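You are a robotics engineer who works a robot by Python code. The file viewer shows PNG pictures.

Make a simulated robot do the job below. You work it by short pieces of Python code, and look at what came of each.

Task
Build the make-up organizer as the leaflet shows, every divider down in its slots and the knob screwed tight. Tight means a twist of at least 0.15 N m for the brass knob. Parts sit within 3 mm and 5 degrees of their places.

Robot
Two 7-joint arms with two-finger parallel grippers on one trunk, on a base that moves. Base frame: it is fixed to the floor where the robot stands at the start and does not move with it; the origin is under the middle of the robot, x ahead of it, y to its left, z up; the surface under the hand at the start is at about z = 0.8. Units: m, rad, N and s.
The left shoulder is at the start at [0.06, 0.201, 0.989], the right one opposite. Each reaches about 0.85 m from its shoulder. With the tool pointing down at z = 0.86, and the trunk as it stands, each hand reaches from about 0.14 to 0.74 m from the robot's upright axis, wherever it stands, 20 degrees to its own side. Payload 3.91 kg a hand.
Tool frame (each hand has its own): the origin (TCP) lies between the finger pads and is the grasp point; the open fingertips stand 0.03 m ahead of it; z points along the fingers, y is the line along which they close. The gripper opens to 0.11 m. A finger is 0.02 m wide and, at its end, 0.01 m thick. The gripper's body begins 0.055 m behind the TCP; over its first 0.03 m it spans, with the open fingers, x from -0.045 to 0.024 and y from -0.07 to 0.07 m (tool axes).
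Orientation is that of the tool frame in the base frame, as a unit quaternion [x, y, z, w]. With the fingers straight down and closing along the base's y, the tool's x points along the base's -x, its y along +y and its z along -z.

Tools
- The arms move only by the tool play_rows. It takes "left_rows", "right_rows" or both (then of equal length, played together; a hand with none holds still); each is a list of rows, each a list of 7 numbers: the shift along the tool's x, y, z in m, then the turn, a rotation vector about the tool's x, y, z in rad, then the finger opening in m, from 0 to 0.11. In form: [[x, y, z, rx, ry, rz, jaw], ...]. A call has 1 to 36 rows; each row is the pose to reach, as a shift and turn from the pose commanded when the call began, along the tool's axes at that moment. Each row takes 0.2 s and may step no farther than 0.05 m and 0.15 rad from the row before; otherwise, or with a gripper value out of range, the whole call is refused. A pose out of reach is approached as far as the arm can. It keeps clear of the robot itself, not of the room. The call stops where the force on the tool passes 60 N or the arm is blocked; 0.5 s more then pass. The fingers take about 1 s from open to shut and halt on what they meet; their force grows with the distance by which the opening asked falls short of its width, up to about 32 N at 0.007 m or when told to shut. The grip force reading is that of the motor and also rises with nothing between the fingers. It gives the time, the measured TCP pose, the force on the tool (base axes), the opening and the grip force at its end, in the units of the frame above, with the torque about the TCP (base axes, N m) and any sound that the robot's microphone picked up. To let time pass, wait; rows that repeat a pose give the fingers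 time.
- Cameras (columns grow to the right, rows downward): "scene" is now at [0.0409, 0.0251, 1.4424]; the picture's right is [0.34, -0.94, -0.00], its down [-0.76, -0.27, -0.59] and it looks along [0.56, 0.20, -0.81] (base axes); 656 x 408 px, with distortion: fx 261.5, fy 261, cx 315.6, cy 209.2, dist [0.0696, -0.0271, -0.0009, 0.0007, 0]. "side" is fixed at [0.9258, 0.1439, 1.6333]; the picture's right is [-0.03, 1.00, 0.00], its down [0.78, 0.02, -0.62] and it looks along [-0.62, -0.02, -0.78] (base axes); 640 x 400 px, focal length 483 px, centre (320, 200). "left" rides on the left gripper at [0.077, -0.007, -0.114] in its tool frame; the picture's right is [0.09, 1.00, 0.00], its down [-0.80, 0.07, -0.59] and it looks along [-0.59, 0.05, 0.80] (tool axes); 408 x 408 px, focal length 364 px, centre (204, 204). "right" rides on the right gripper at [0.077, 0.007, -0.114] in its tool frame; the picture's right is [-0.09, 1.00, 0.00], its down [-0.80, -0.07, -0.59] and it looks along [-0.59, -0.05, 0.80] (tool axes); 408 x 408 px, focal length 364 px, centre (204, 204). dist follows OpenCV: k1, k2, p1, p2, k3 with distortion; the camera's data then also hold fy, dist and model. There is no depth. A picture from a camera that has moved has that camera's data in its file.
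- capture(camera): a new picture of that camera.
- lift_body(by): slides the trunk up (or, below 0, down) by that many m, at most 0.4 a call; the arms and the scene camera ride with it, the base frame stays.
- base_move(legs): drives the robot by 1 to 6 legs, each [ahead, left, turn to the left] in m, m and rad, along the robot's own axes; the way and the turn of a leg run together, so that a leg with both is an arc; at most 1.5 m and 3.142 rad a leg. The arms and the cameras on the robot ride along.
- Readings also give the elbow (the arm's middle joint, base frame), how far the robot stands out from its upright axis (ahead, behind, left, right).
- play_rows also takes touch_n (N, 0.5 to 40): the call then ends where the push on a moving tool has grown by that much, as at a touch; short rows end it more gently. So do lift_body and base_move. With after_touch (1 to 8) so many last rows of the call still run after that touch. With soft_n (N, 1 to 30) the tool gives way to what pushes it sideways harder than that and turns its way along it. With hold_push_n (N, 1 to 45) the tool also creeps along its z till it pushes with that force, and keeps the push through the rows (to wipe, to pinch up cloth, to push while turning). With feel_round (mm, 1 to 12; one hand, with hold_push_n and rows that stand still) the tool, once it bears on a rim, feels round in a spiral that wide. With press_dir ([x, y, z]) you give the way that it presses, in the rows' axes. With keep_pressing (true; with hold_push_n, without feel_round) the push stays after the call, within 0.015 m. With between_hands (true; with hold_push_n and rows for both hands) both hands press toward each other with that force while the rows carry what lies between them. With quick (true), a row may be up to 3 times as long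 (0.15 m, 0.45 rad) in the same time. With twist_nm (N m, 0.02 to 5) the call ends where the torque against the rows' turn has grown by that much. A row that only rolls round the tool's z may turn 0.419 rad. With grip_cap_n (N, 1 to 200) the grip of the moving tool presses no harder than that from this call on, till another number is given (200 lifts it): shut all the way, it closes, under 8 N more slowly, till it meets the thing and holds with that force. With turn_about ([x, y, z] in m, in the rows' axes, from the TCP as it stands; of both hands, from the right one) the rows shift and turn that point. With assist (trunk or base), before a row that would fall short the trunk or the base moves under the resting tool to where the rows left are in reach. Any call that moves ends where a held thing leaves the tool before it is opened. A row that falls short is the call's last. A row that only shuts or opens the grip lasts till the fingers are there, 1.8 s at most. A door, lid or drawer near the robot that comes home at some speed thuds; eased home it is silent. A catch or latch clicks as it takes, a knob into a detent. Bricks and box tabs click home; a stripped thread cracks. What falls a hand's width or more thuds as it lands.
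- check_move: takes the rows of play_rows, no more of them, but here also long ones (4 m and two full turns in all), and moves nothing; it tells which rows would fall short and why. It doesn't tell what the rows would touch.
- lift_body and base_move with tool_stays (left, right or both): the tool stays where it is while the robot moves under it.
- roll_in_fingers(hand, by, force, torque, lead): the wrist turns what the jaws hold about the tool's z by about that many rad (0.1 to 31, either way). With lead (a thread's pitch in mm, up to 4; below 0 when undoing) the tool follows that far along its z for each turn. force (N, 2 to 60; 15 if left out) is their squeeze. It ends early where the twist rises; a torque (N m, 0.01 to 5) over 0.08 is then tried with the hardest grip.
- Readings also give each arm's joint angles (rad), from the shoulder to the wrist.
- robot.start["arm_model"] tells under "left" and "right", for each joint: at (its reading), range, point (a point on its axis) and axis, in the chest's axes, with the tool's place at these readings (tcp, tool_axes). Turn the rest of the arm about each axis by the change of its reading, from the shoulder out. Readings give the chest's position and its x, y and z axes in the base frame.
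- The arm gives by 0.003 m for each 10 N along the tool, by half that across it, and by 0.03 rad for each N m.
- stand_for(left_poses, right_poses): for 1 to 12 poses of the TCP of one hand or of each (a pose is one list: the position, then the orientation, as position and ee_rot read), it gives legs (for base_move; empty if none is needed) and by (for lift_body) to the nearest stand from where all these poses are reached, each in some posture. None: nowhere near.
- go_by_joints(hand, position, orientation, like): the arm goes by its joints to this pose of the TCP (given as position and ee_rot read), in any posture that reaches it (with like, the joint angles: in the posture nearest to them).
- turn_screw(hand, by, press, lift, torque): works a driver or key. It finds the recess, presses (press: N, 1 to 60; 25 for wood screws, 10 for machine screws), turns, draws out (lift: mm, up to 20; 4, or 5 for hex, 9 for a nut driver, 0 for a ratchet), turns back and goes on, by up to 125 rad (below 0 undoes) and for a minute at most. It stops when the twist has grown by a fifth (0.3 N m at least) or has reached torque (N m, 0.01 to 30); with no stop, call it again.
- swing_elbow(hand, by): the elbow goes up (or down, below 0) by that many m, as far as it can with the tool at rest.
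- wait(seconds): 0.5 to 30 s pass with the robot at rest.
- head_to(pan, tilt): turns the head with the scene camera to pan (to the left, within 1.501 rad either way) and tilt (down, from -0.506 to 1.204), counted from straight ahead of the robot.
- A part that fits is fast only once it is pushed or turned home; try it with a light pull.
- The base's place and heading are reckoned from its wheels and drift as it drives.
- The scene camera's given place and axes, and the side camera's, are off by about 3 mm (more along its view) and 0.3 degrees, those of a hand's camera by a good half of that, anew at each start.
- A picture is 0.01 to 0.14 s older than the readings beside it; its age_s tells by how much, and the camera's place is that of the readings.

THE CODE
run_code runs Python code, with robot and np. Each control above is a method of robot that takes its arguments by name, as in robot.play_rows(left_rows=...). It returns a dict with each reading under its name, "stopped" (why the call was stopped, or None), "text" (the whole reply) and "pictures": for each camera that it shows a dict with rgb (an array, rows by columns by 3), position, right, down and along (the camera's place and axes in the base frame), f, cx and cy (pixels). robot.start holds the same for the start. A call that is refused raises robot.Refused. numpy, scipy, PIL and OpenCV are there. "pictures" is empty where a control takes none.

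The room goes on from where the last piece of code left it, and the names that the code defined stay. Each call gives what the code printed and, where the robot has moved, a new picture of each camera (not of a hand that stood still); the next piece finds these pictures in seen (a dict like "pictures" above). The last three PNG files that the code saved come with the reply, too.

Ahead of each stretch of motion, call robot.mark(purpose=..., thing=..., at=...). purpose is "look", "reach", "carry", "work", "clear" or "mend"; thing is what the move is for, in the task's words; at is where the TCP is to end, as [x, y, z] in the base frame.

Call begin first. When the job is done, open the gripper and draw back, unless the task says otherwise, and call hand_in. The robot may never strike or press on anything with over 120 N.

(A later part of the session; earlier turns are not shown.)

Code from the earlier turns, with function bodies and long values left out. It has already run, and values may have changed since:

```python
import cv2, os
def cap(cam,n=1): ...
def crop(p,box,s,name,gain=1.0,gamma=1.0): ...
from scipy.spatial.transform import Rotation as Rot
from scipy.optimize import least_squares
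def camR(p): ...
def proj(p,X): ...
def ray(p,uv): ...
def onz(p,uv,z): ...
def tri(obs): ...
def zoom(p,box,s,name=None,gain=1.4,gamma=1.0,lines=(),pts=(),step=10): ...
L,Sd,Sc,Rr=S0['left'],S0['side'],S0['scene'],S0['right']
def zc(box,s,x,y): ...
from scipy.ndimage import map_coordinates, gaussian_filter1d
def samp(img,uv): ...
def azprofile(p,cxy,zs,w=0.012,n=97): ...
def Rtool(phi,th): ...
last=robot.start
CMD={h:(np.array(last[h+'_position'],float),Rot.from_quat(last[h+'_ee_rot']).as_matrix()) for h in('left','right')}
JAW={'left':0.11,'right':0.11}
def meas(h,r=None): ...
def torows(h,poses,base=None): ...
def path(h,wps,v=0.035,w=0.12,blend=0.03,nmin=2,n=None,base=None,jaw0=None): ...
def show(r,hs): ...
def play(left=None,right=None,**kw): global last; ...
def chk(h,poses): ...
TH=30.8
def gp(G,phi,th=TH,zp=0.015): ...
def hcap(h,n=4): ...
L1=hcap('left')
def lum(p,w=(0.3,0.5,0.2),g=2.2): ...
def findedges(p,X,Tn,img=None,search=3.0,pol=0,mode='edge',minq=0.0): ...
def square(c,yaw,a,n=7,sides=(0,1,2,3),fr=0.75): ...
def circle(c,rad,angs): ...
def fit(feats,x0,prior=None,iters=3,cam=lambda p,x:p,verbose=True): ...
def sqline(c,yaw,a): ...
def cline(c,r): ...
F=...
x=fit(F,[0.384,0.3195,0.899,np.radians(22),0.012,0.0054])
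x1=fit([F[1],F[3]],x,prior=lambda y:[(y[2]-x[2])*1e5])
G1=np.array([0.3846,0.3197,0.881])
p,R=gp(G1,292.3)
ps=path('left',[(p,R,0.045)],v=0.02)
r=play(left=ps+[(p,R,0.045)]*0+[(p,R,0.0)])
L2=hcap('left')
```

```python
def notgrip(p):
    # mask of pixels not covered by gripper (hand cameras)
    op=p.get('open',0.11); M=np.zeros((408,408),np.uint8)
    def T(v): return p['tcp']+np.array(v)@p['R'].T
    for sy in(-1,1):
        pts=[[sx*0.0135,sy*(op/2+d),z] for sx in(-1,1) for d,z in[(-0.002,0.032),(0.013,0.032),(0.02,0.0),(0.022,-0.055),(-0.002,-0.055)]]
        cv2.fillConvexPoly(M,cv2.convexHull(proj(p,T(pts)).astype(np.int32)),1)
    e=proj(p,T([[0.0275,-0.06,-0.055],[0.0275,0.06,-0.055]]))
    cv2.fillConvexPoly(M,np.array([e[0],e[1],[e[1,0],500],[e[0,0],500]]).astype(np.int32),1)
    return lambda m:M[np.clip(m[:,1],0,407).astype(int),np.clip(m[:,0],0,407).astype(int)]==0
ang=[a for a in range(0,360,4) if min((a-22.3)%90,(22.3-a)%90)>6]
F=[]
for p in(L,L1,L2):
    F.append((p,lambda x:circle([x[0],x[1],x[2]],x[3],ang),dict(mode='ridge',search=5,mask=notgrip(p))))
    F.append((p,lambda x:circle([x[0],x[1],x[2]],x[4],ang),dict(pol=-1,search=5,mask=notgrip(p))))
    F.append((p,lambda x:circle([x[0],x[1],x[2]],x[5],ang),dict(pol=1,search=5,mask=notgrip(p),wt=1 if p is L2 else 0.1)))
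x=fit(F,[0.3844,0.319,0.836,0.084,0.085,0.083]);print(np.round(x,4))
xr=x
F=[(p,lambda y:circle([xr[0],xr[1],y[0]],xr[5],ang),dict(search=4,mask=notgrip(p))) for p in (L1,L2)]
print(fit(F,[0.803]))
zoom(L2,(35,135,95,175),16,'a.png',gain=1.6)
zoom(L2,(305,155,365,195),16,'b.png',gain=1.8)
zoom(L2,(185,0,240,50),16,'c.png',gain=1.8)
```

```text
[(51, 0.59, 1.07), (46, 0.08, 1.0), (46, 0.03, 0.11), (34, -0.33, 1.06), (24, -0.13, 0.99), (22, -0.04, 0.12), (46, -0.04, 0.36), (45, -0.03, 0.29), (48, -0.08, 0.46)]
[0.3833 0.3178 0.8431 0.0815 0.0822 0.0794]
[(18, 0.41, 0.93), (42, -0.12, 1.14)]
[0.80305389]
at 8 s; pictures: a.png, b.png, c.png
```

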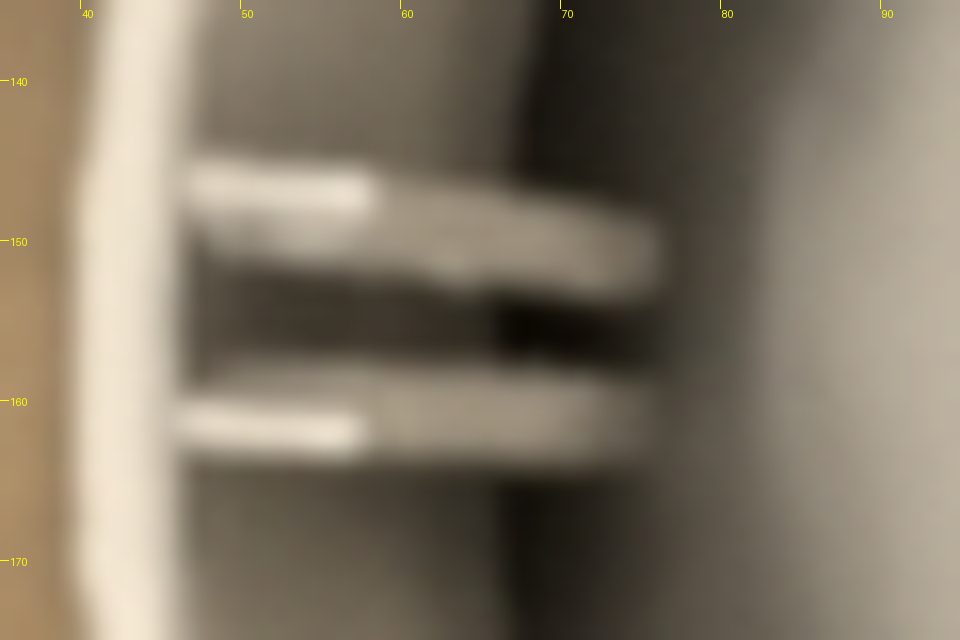

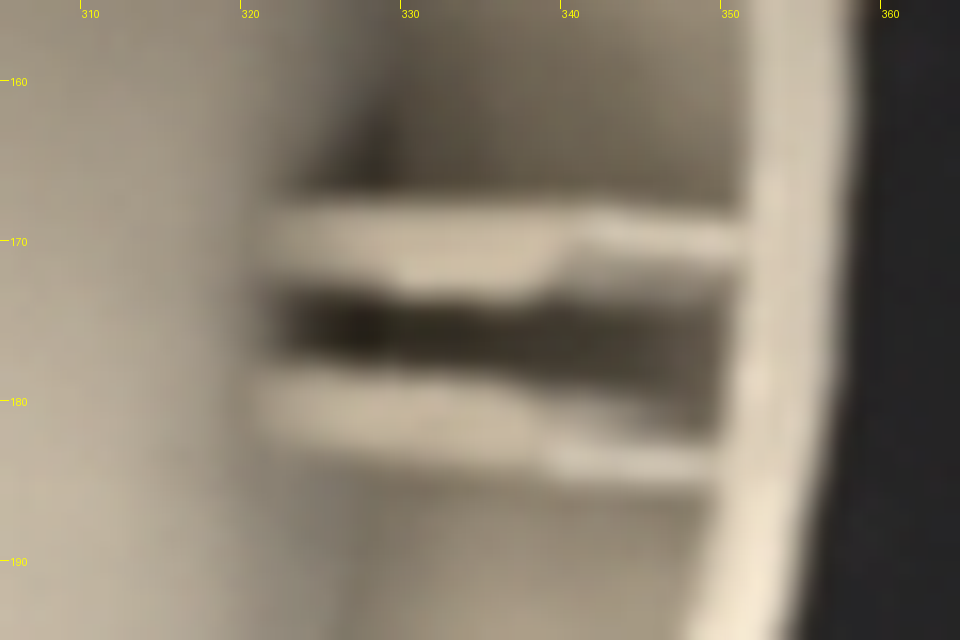

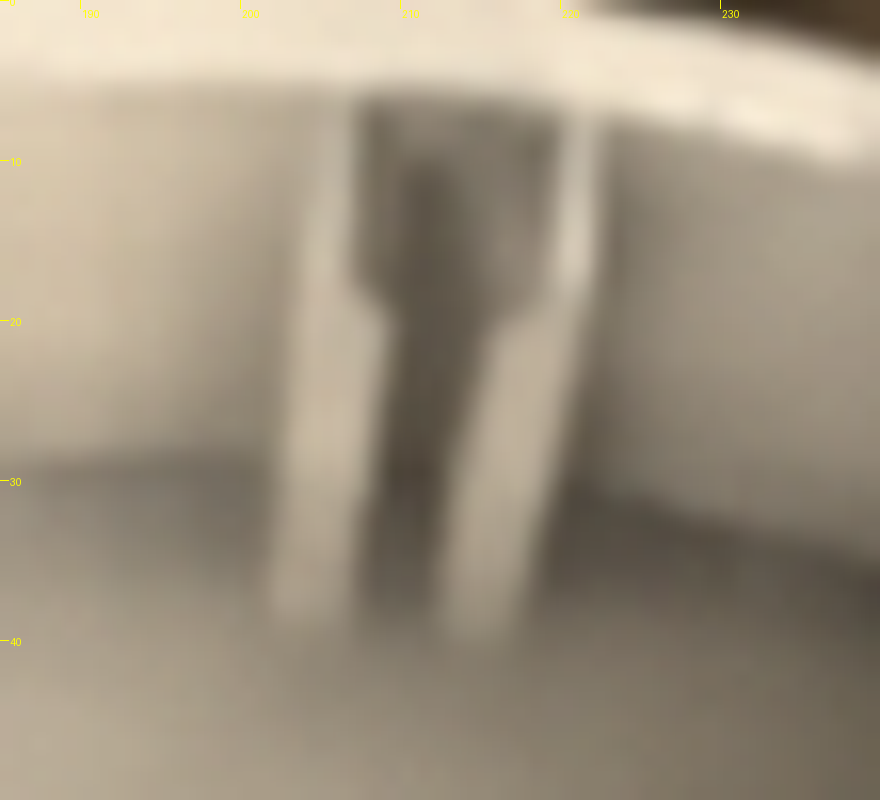

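```python
ROD=np.array([0.390,0.100]); PH=268.5
robot.mark(purpose='carry',thing='large tray',at=list(map(float,gp((*ROD,0.896),PH)[0])))
ps=path('left',[(*gp(G1+[0,0,0.07],292.3),0),(*gp((0.386,0.26,1.105),283),0),(*gp((0.39,0.125,1.105),PH),0),(*gp((*ROD,1.09),PH),0)],v=0.028)
print(len(ps))
r=play(left=ps)
L3=hcap('left',6); Sd3=cap('side',3); Sc3=cap('scene',3)
zoom(L3,(165,120,255,210),11,'a.png',gain=1.8)
zoom(L2,(165,120,255,210),11,'b.png',gain=1.8)
```

```text
17
t 11.4 stopped: None []
left [0.3898 0.1075 1.1029] err mm [-0.4 -0.2  0. ] rot err deg [-0.22 -0.07  0.01] F [0.0, 0.5, -2.9] T [0.06, 0.0, -0.01] open 0.024 grip 32.1 q [-0.202, 0.108, 0.068, 1.651, 0.185, 1.346, 1.777]
chest [0.001, 0.0007, 0.9887] [0.0002, -0.0006, -0.003]
at 11 s; pictures: scene, left, side, a.png, b.png
```

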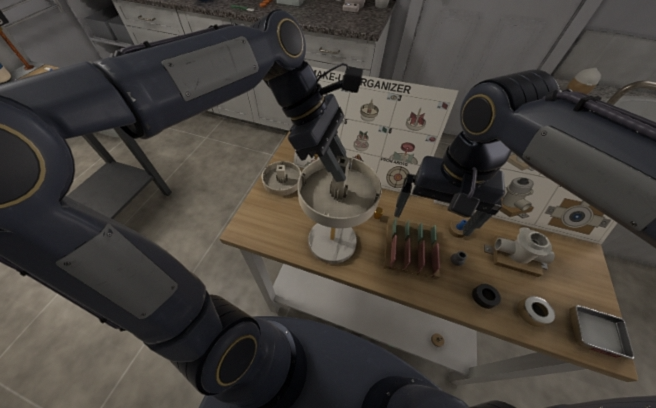

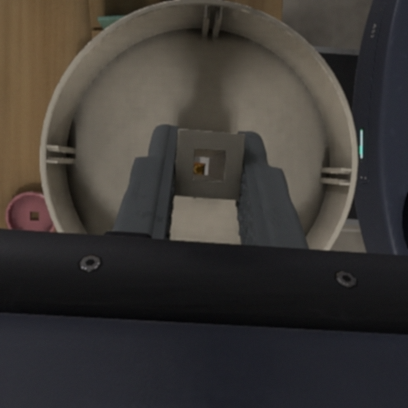

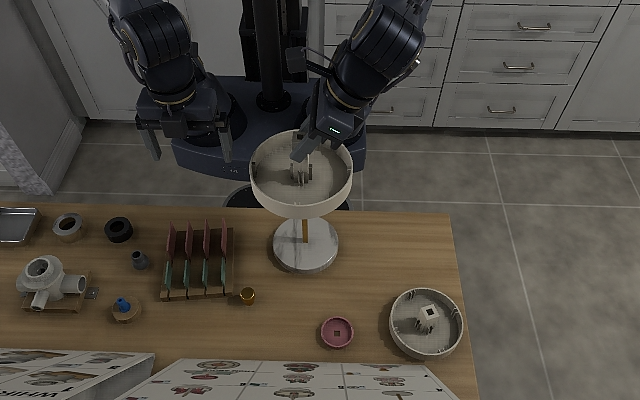

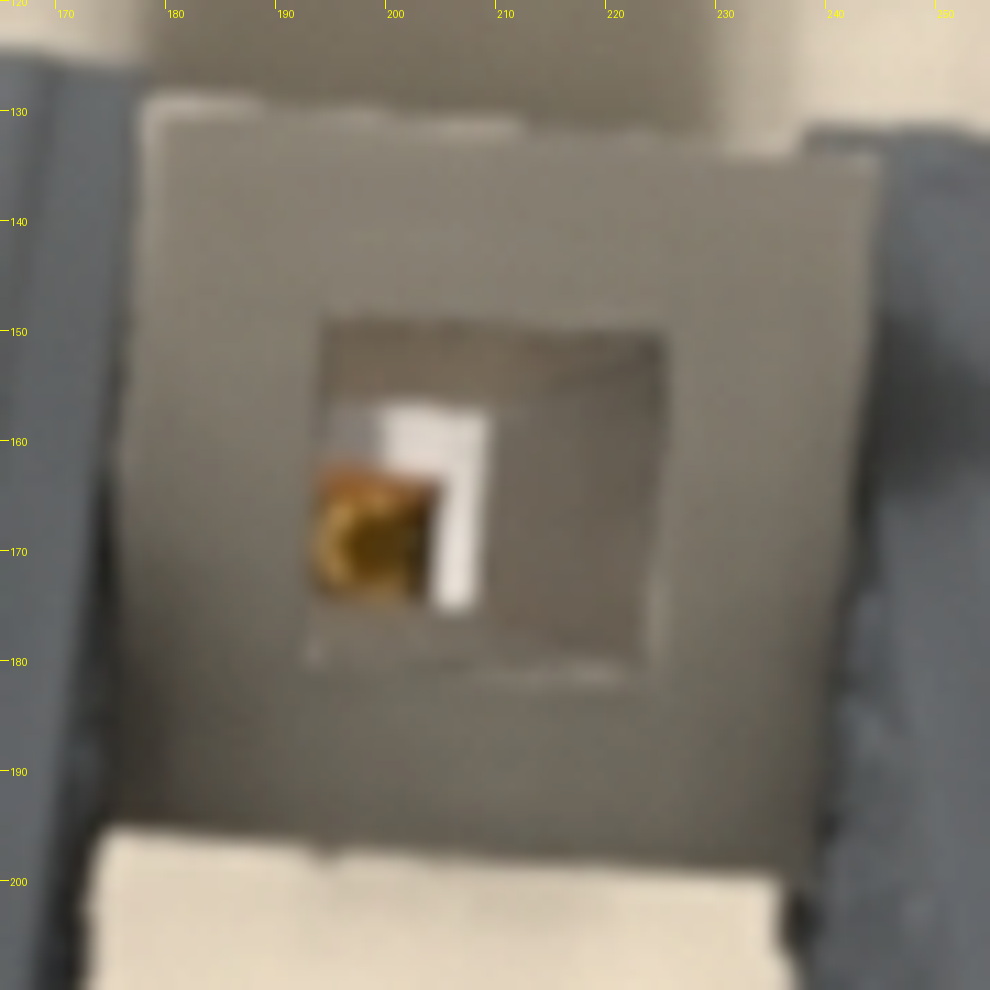

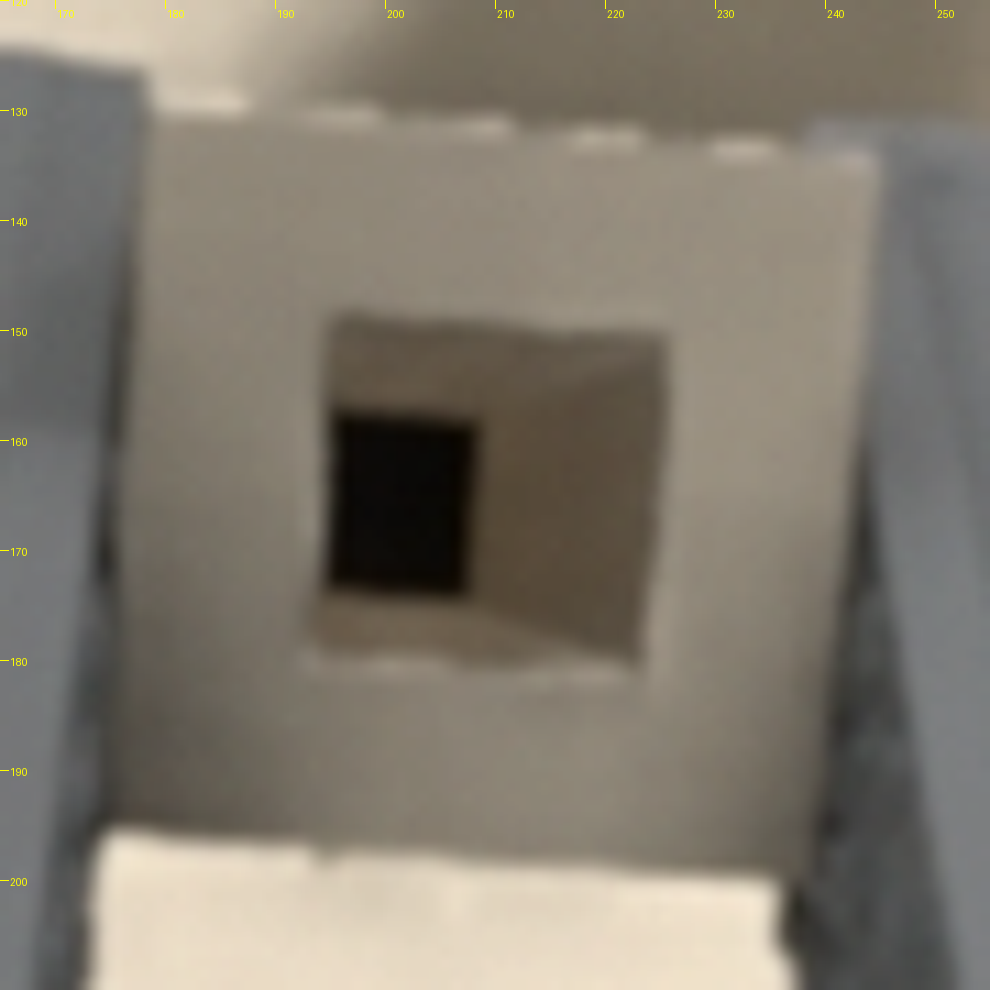

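```python
a=onz(L3,(199.7,165.6),1.009); b=onz(L3,(197.7,170.0),0.98); c=onz(L3,(198.4,169.6),0.997); t=onz(L3,(209.2,165.2),1.107)
print(a,b,c,t,(b-a)*1000,(c-a)*1000)
print(L3['position'],L3['R'].T@(L3['position']-L3['tcp']),L2['R'].T@(L2['position']-L2['tcp']))
I=L3['rgbf'][...,2]
for row in range(160,175):
    s=np.arange(201,211,0.05); v=samp(I,np.c_[s,np.full(len(s),row+.5)]); g=np.gradient(v); print(row,round(s[g.argmax()],2),round(s[g.argmin()],2))
```

```text
[0.38966574 0.09774692 1.009     ] [0.38996762 0.10068439 0.98      ] [0.39000314 0.10033841 0.997     ] [0.38949477 0.09829773 1.107     ] [  0.30187955   2.9374729  -29.        ] [  0.33740425   2.59148911 -12.        ]
[0.3975 0.0998 1.2411] [ 0.07764102 -0.00808553 -0.11456141] [ 0.07814899 -0.00573316 -0.11394177]
160 201.0 209.1
161 201.0 209.1
162 201.0 209.05
163 205.55 208.9
164 205.4 208.8
165 205.15 208.65
166 204.75 208.45
167 204.45 208.35
168 204.45 208.4
169 204.4 208.3
170 204.3 208.25
171 204.3 208.25
172 204.25 208.25
173 204.25 208.1
174 204.4 208.05
at 11 s; pictures: none, as the robot has not moved
```

```python
A1=ROD+np.array([0.0003,0.0027])
ps=path('left',[(*gp((*A1,1.085),PH),0),(*gp((*A1,1.045),PH),0)],v=0.005,blend=0)
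r=play(left=ps,touch_n=5)
L4=hcap('left',4)
zoom(L4,(165,120,255,210),11,'a.png',gain=1.8)
```

```text
t 14.3 stopped: None []
left [0.3907 0.1093 1.0574] err mm [ 0.2 -1.1 -0.5] rot err deg [-0.22  0.08 -0.04] F [-0.7, 0.5, -1.7] T [-0.01, 0.04, -0.05] open 0.024 grip 32.3 q [-0.173, 0.131, 0.045, 1.766, 0.194, 1.222, 1.7]
chest [0.001, 0.0008, 0.9887] [0.0002, -0.0006, -0.003]
at 14 s; pictures: scene, left, side, a.png
```

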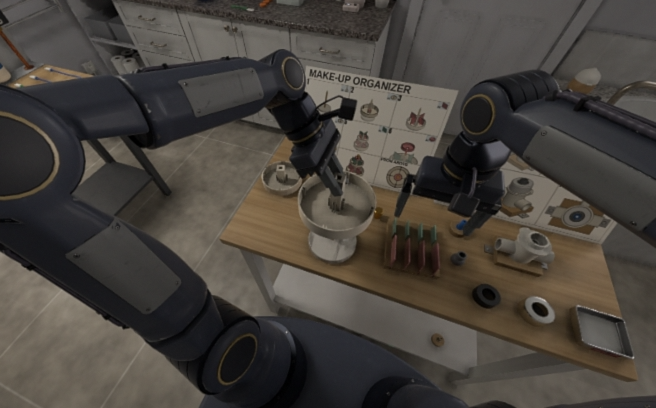

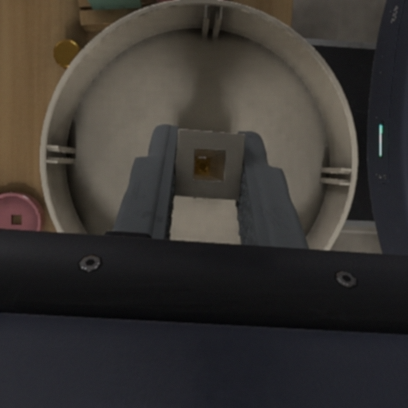

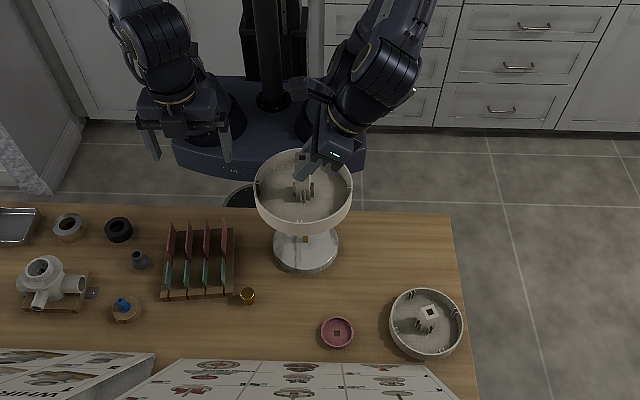

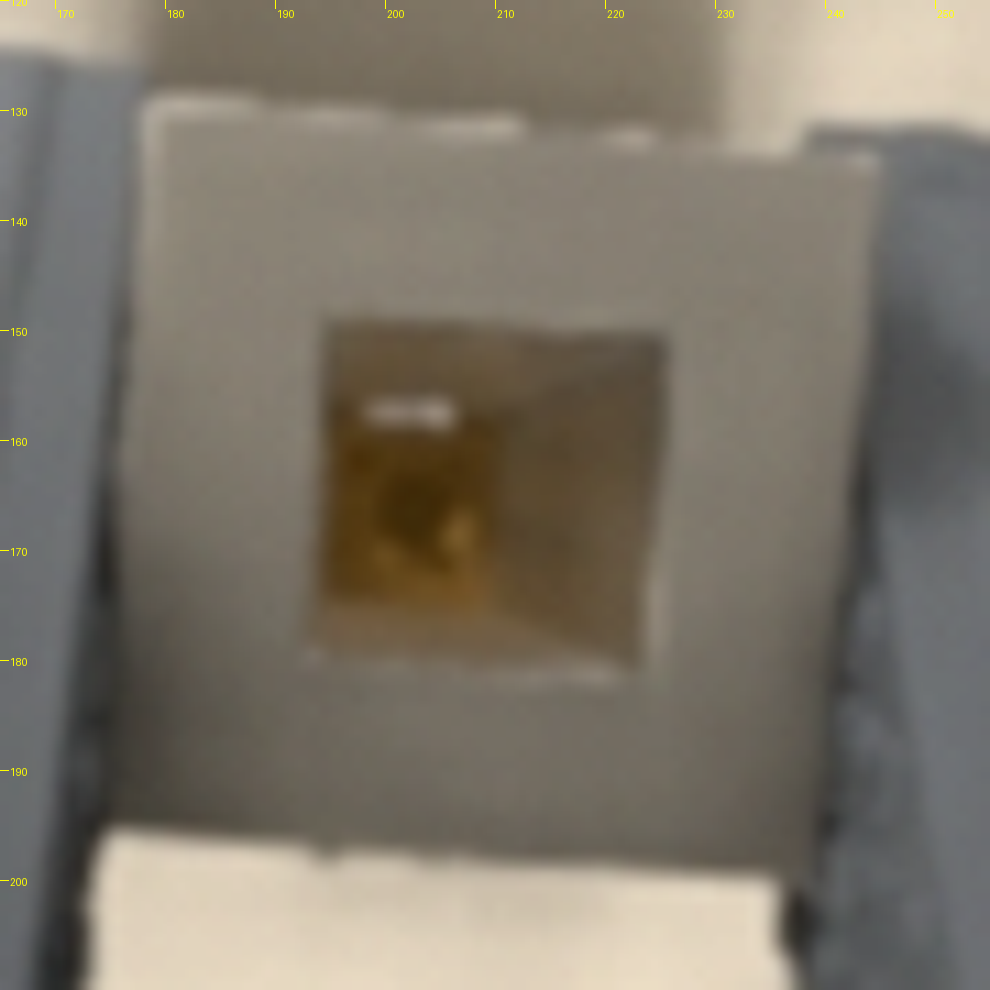

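```python
ps=path('left',[(*gp((*(A1+[0,-0.0001]),0.891),PH),0)],v=0.006,blend=0)
print(len(ps))
r=play(left=ps,touch_n=5)
print(r['text'][:600])
L5=hcap('left',4)
zoom(L5,(0,0,408,300),3,'a.png',step=20)
```

```text
28
t 21.1 stopped: stopped in row 27 (left hand): the force on the tool changed by as much as was asked; the commanded pose now lies on the row's line, as far along as the tool got []
left [0.3899 0.1096 0.9139] err mm [-0.6 -0.7 10. ] rot err deg [-0.12  0.03  0.06] F [-1.2, 0.1, -0.6] T [0.01, 0.0, -0.08] open 0.024 grip 32.0 q [-0.063, 0.333, 0.005, 2.016, 0.264, 0.808, 1.431]
chest [0.0011, 0.0008, 0.9886] [0.0002, -0.0006, -0.003]
CMD resynced
time: 21.1
left_position: [0.3899, 0.1096, 0.9139]
left_ee_rot: [-0.673, 0.69, -0.186, -0.191]
left_wrist_force: [-1.2, 0.1, -0.6]
left_torque: [0.01, 0.0, -0.08]
left_opening: 0.024
left_finger_force: 32.0
left_joint angles: [-0.063, 0.333, 0.005, 2.016, 0.264, 0.808, 1.431]
left_elbow: [0.173, 0.3054, 1.2913]
right_position: [0.3678, -0.0859, 1.0612]
right_ee_rot: [0.0, 1.0, -0.001, -0.001]
right_wrist_force: [0.8, 0.2, 0.2]
right_torque: [-0.04, 0.02, -0.01]
right_opening: 0.1102
right_finger_force: 0.0
right_joint angles: [-0.511, 0.225, 0.091, 1.698, -0.309, 1.431, 0.679]
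right_elbow: [0.
at 21 s; pictures: scene, left, side, a.png
```

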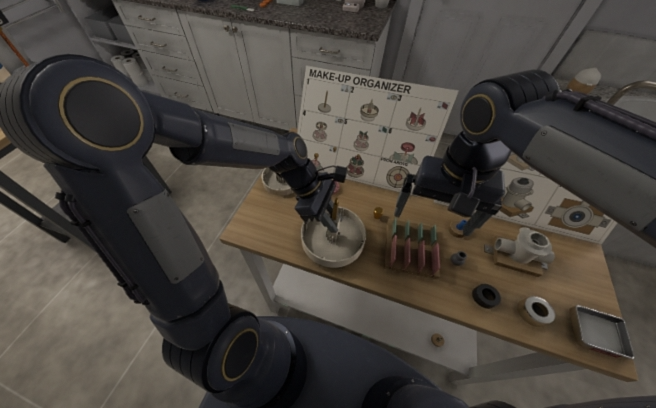

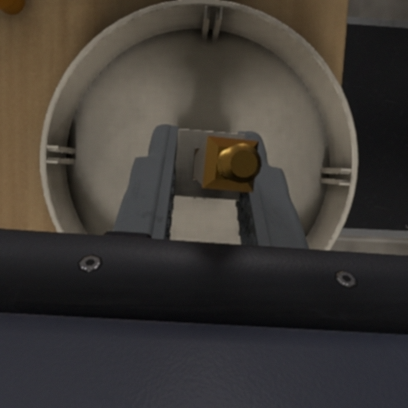

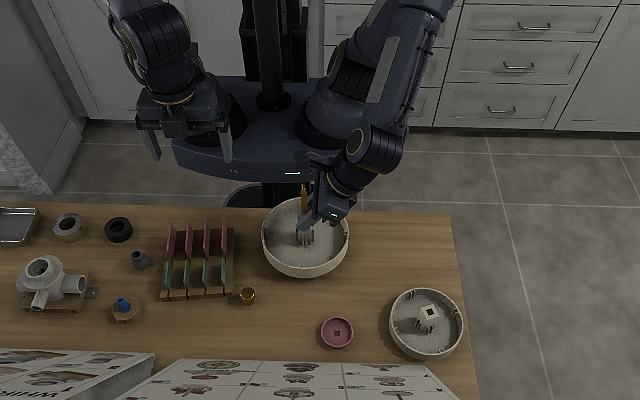

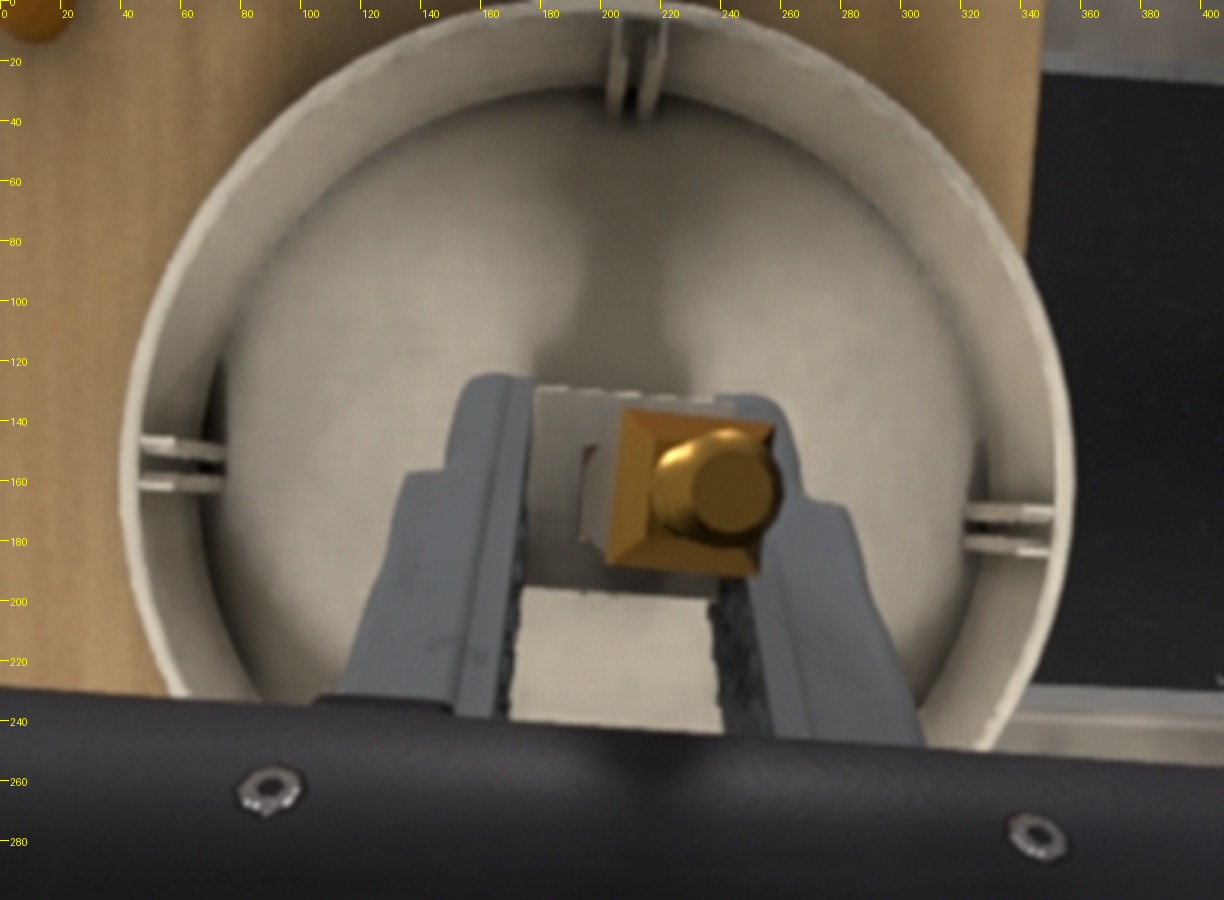

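```python
CMD['left']=(np.array([*gp((*A1,0.9),PH)[0][:2],0.9137]),Rtool(PH,TH))
p,R=CMD['left']
PARK=np.array([0.45,0.42,1.03])
robot.mark(purpose='clear',thing='large tray',at=list(map(float,PARK)))
JAW['left']=0.05
ps=[(p,R,0.05)]+path('left',[(p+[0,0.055,0.06],R,0.05),(PARK,Rtool(280,TH),0.05)])
r=play(left=ps)
Sd5=cap('side',4); Sc5=cap('scene',4); R0b=hcap('right')
YR=6.4; eR=np.array([np.cos(np.radians(YR)),np.sin(np.radians(YR)),0])
Gp=np.array([0.3988,-0.0609,0.857])-0.003*eR+[0,0,-0.011]
robot.mark(purpose='reach',thing='first pink divider',at=list(map(float,gp(Gp,180+YR)[0])))
r=play(right=path('right',[(*gp(Gp+[0,0,0.05],180+YR),0.018)],v=0.028,w=0.09))
R1=hcap('right')
zoom(R1,(0,0,408,300),3,'a.png',step=20)
```

```text
t 24.7 stopped: None []
left [0.4504 0.4209 1.0302] err mm [0.4 0.9 0.2] rot err deg [-0.24  0.05 -0.26] F [-0.5, -0.4, 0.0] T [0.02, 0.0, 0.02] open 0.0499 grip 0.1 q [0.38, 0.38, -0.253, 1.197, 0.293, 1.609, 1.114]
chest [0.0012, 0.0013, 0.9887] [0.0002, -0.0006, -0.003]
t 27.3 stopped: None []
right [ 0.4051 -0.0593  0.9086] err mm [ 1.6  1.1 -0.3] rot err deg [ 0.14 -0.24  0.11] F [0.7, -0.2, -0.2] T [-0.02, 0.03, 0.02] open 0.0176 grip 0.1 q [-0.337, 0.789, 0.061, 1.473, -0.169, 1.532, 0.442]
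chest [0.0016, 0.001, 0.9875] [0.0002, -0.0006, -0.003]
at 27 s; pictures: scene, right, left, side, a.png
```

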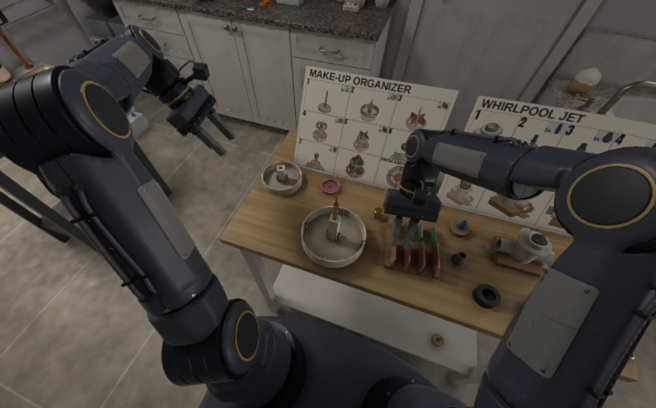

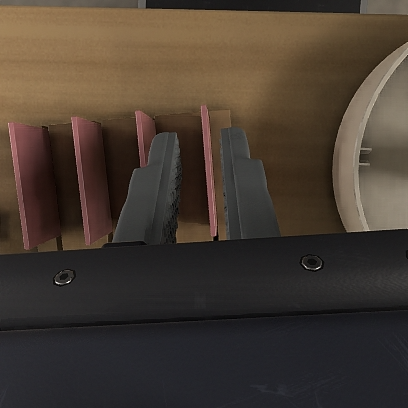

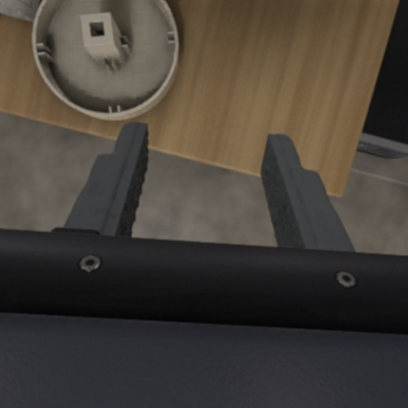

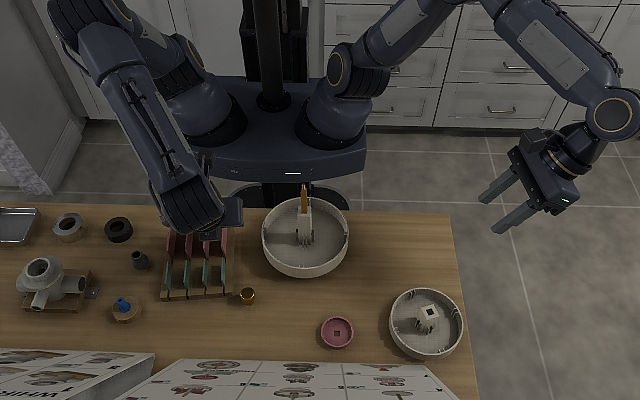

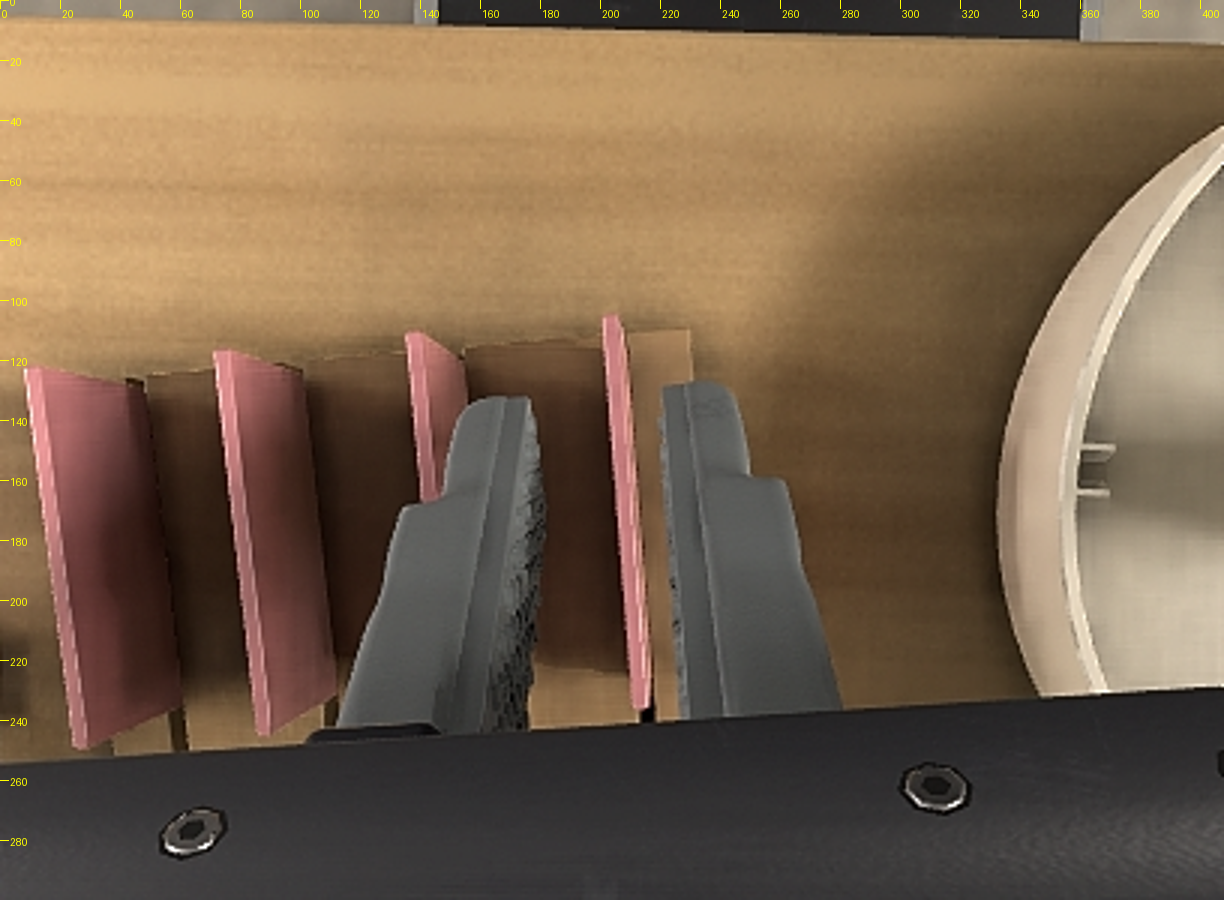

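```python
for p in (Rr,R0b,R1): print(p['position'],p['along'],p['tcp'],np.round(p['R'].T@(p['position']-p['tcp']),4))
for p in (L1,L2,L3,L4,R1):
    c,Rc=p['cmd']; print(np.round(Rc.T@(p['position']-c),4),np.round(camR(p)@Rc,4).tolist())
Rr['open']=0.11
def corr(p,c):
    """apply mount correction c (3 shift, 3 rot; camera axes)"""
    q=dict(p); R=camR(p); q['position']=np.array(p['position'])+R.T@c[:3]
    R2=Rot.from_rotvec(c[3:6]).as_matrix().T@R
    q['right'],q['down'],q['along']=R2; return q
NOM={}
for h,ps_ in(('left',(L,L1,L2,L3,L4,L5)),('right',(Rr,R0b,R1))):
    NOM[h]=(np.mean([p['R'].T@(p['position']-p['tcp']) for p in ps_],0),Rot.from_matrix([camR(p)@p['R'] for p in ps_]).mean().as_matrix())
    print(h,np.round(NOM[h][0],4),np.round(NOM[h][1],4))
zoom(R1,(125,95,285,250),7,'a.png')
zoom(Rr,(0,110,130,260),7,'b.png')
zoom(Rr,(290,100,408,250),7,'c.png')
```

```text
[ 0.2906 -0.0798  1.175 ] [ 0.5898 -0.0534 -0.8058] [ 0.3676 -0.0859  1.0614] [ 0.0772  0.0059 -0.1135]
[ 0.2907 -0.0793  1.1751] [ 0.5892 -0.0539 -0.8063] [ 0.3676 -0.0854  1.0614] [ 0.0771  0.0056 -0.1136]
[ 0.3958 -0.0542  1.0471] [ 0.1051 -0.0398 -0.9937] [ 0.4051 -0.0593  0.9086] [ 0.0778  0.0064 -0.1149]
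[ 0.0781 -0.0042 -0.1176] [[0.0856, 0.9963, -0.0017], [-0.7994, 0.0677, -0.597], [-0.5947, 0.0525, 0.8023]]
[ 0.077  -0.0054 -0.1152] [[0.0851, 0.9964, -0.0018], [-0.8027, 0.0675, -0.5925], [-0.5902, 0.0518, 0.8056]]
[ 0.0774 -0.0075 -0.1148] [[0.0875, 0.9962, -0.0013], [-0.8027, 0.0697, -0.5923], [-0.5899, 0.0528, 0.8057]]
[ 0.0775 -0.0079 -0.1152] [[0.0895, 0.996, -0.0011], [-0.8033, 0.0715, -0.5912], [-0.5888, 0.0538, 0.8065]]
[ 0.0767  0.007  -0.1152] [[-0.0863, 0.9963, -0.0003], [-0.7993, -0.0694, -0.5969], [-0.5947, -0.0513, 0.8023]]
left [ 0.0777 -0.0073 -0.1149] [[ 0.0876  0.9962 -0.    ]
 [-0.801   0.0704 -0.5944]
 [-0.5922  0.0521  0.8041]]
right [ 0.0774  0.006  -0.114 ] [[-8.750e-02  9.962e-01  1.000e-04]
 [-8.019e-01 -7.040e-02 -5.933e-01]
 [-5.910e-01 -5.190e-02  8.050e-01]]
at 27 s; pictures: a.png, b.png, c.png
```

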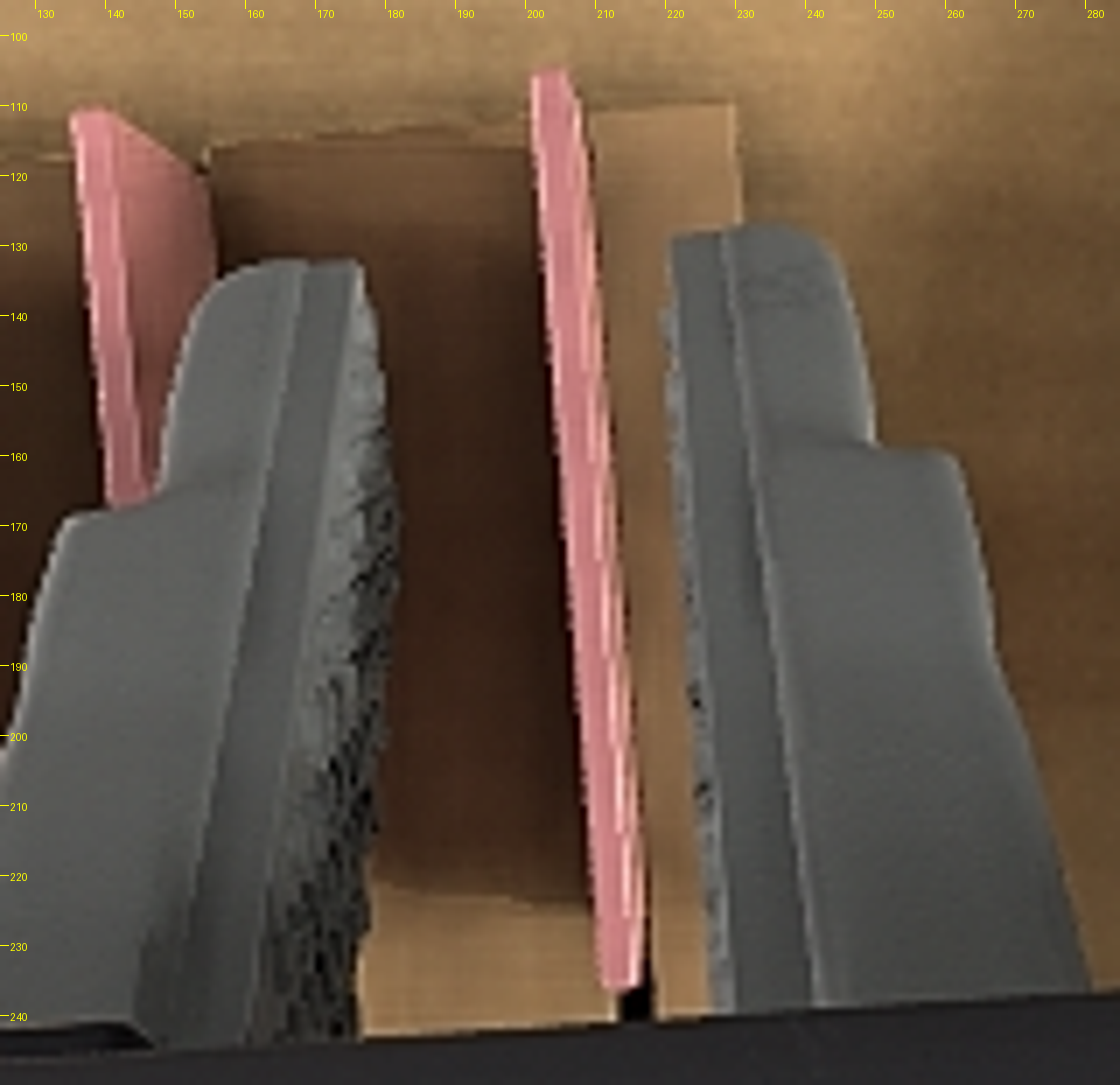

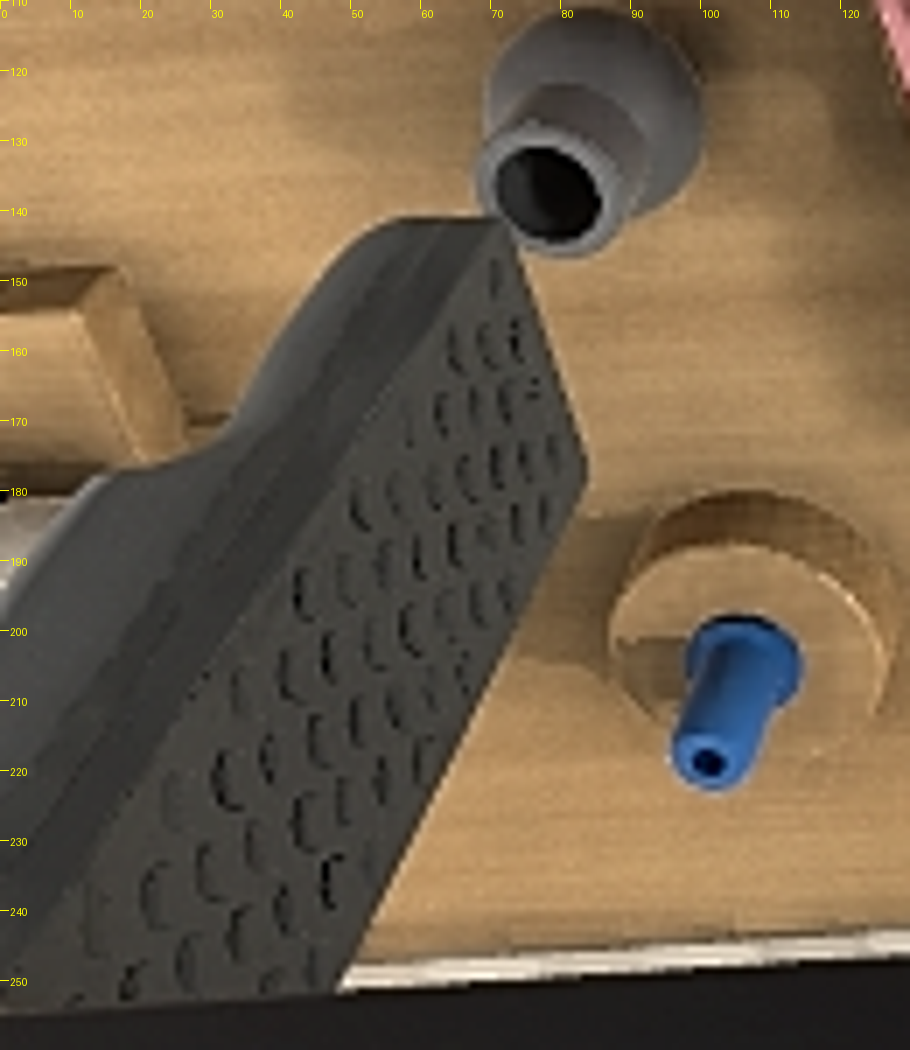

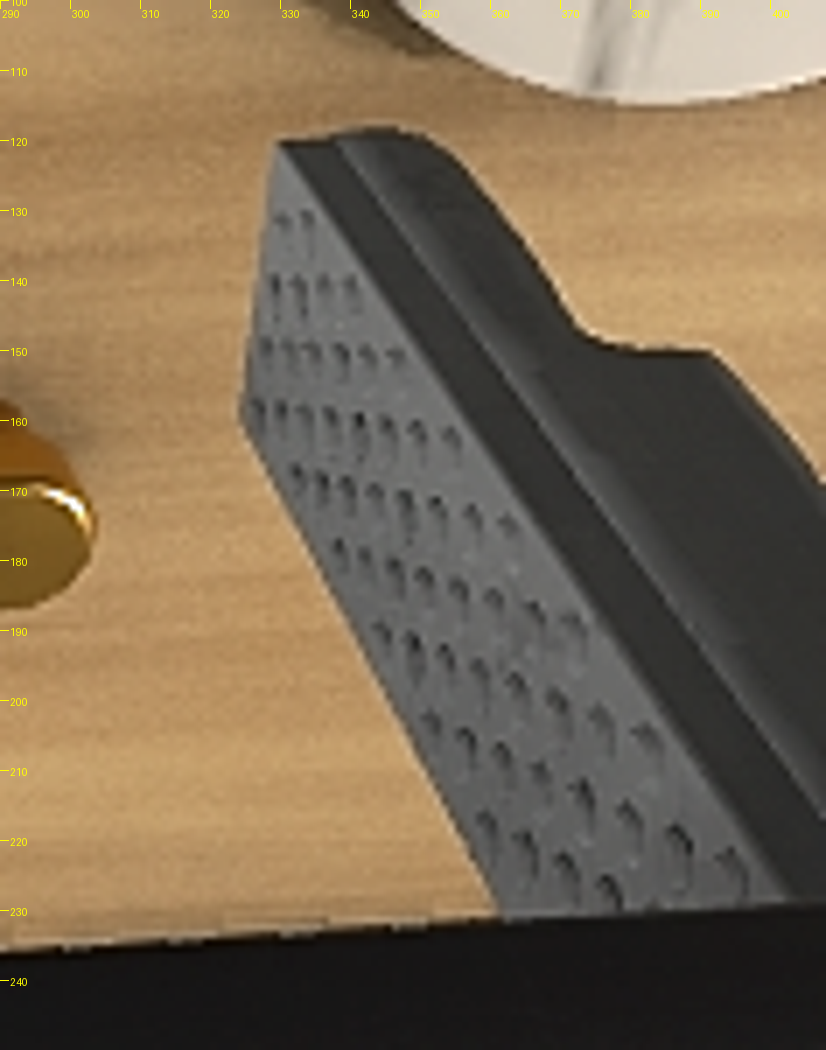

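```python
def nomN(sg):
    a=np.radians(5.0)*sg; t=np.radians(36.45)
    r=np.array([np.sin(a),np.cos(a),0]); hh=np.array([-np.cos(a),np.sin(a),0])
    return np.array([r,hh*np.cos(t)-np.array([0,0,np.sin(t)]),hh*np.sin(t)+np.array([0,0,np.cos(t)])])
NOM={'left':(np.array([0.0774,-0.0068,-0.1144]),nomN(1)),'right':(np.array([0.0774,0.0068,-0.1144]),nomN(-1))}
def toolof(p):
    o,N=NOM[p['hand']]; R=camR(p).T@N; return np.array(p['position'])-R@o,R
def toolcam(h):
    o,N=NOM[h]; return dict(position=o,right=N[0],down=N[1],along=N[2],f=363.8,cx=204.,cy=204.)
def red(p):
    a=(np.clip(p['rgbf'],0,255)/255.)**2.2; return a[...,0]*0.5+a[...,2]
def seg(a,b,tn,n=8,lo=0.08,hi=0.92):
    a=np.array(a);b=np.array(b); d=(b-a)/np.linalg.norm(b-a)
    q=a+np.linspace(lo,hi,n)[:,None]*(b-a); return np.stack([q,q+1e-4*d],1),np.tile(tn,(n,1))
# params: 0-5 cam, 6,7 p0 xy, 8 ztop, 9 yaw, 10 spacing, 11 length, 12 thick, 13 fx+,14 fx-,15 fz, 16 screw x,17 y,18 z
def dv(x,i):
    e=np.array([np.cos(x[9]),np.sin(x[9]),0]); n=np.array([-e[1],e[0],0]); return np.array([x[6],x[7],x[8]])-i*x[10]*n,e,n
def dedge(x,i,which,lo=0.08,hi=0.92):
    c,e,n=dv(x,i); l=x[11]/2; t=x[12]/2
    if which=='-': return seg(c-l*e-t*n,c+l*e-t*n,-n,8,lo,hi)
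    if which=='+': return seg(c-l*e+t*n,c+l*e+t*n,n,8,lo,hi)
    if which=='n': return seg(c-l*e-t*n,c-l*e+t*n,-e,3,.4,.6)
    if which=='f': return seg(c+l*e-t*n,c+l*e+t*n,e,3,.4,.6)
FR=[]
for p in(Rr,R1):
    im=red(p)
    for i in range(4):
        for w in '-nf':
            FR.append((p,(lambda x,i=i,w=w:dedge(x,i,w)),dict(img=im,pol=-1,search=4,mask=notgrip(p) if not(p is R1 and w=='f' and i!=1) else None)))
FR.append((Rr,lambda x:dedge(x,0,'+'),dict(img=red(Rr),pol=-1,search=2)))
TC=toolcam('right')
def grip_res(c,g):
    q=corr(TC,c); r=[]
    for op,sy,sx,uv in[(0.1102,1,0,(329.3,120.2)),(0.1102,1,1,(324.0,159.5)),(0.1102,-1,0,(72.0,141.0)),(0.1102,-1,1,(84,178)),(0.0178,-1,0,(176.3,132.2)),(0.0178,1,0,(220.3,128.7))]:
        r+=list(proj(q,[g[sx],sy*(op/2+g[6]),g[2]])[0]-uv)
    for sy,uv in[(-1,(64.7,277.2)),(1,(312,262.5))]:
        r+=list(proj(q,[g[3],sy*g[4],g[5]])[0]-uv)
    return np.r_[r,0.3*(g[0]-0.01)/5e-4,0.3*(g[1]+0.01)/5e-4,0.3*(g[2]-0.03)/1e-3,0.3*(g[3]-0.024)/1e-3,0.3*g[6]/3e-4,0.3*c[:3]/0.0012,0.3*c[3:6]/0.003]
x0=np.r_[np.zeros(6),0.3988,-0.0609,0.857,np.radians(6.4),0.0335,0.068,0.003,0.01,-0.01,0.03,0.024,0.025,-0.06,0]
xR=fit(FR,x0,prior=lambda x:grip_res(x[:6],x[13:20]),cam=lambda p,x:corr(p,x[:6]))
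print(np.round(xR*1000,2),np.degrees(xR[9])); print(np.round(grip_res(xR[:6],xR[13:20]),2))
t,Rt=toolof(R1); print(t,(t-CMD['right'][0])*1000,np.degrees(Rot.from_matrix(Rt@CMD['right'][1].T).as_rotvec()))
```

```text
[(8, -0.32, 0.48), (3, -0.07, 0.05), (3, 0.11, 0.0), (8, -0.17, 0.13), (3, 0.1, 0.0), (3, 0.01, 0.0), (8, 0.03, 0.12), (3, -0.16, 0.05), (3, -0.06, 0.05), (8, 0.04, 0.36), (3, 0.27, 0.05), (3, 0.14, 0.05), (8, 0.15, 0.12), (3, 0.22, 0.12), (3, -0.32, 0.05), (2, 0.04, 0.15), (3, -0.34, 0.05), (8, 0.07, 0.17), (3, -0.07, 0.05), (3, 0.14, 0.05), (7, -0.09, 0.09), (3, 0.1, 0.08), (3, 0.03, 0.05), (8, 0.0, 0.14)]
[ 4.9000e-01  7.0000e-01  4.0000e-01  1.0500e+00  6.9500e+00  1.0500e+00
  3.9945e+02 -5.8230e+01  8.5613e+02  1.1909e+02  3.3930e+01  6.8150e+01
  3.0000e+00  9.4200e+00 -9.8000e+00  3.0420e+01  2.6350e+01  2.3400e+01
 -6.6710e+01  5.5000e-01] 6.823400055839078
[-0.28 -0.14 -0.02  0.18 -0.34 -0.2  -0.09 -0.12  0.21  0.15 -0.11  0.13
  0.18  0.51  0.1  -0.48 -0.35  0.12  0.12  0.71  0.55  0.12  0.17  0.1
  0.11  0.69  0.1 ]
[ 0.4048934  -0.05996012  0.90922872] [1.4419256  0.41813784 0.34431675] [ 0.04548988 -0.19714219  0.04389223]
at 27 s; pictures: none, as the robot has not moved
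```

```python
CR=xR[:6].copy()
def sync(p): CMD[p['hand']]=toolof(p)
sync(R1)
YR=6.75; eR=np.array([np.cos(np.radians(YR)),np.sin(np.radians(YR)),0]); nR=np.array([-eR[1],eR[0],0])
Gp=dv(xR,0)[0]-0.003*eR+[0,0,-0.011]
p,R=gp(Gp,180+YR)
ps=path('right',[(p+[0,0,0.03],R,0.018),(p,R,0.018)],v=0.015,blend=0.01)
r=play(right=ps+[(p,R,0.0)])
R2=hcap('right')
print(toolof(R2)[0]-p)
zoom(R2,(0,0,408,300),3,'a.png',step=20)
```

```text
t 29.5 stopped: None []
right [ 0.4043 -0.0574  0.8576] err mm [ 0.2  0.3 -0.4] rot err deg [-0.03  0.22 -0.32] F [-1.3, 0.8, 0.1] T [-0.01, -0.01, 0.0] open 0.0022 grip 31.8 q [-0.316, 0.876, 0.045, 1.504, -0.187, 1.415, 0.433]
chest [0.0017, 0.001, 0.9875] [0.0002, -0.0006, -0.003]
[ 0.00088734 -0.00056477 -0.00101458]
at 30 s; pictures: scene, right, side, a.png
```

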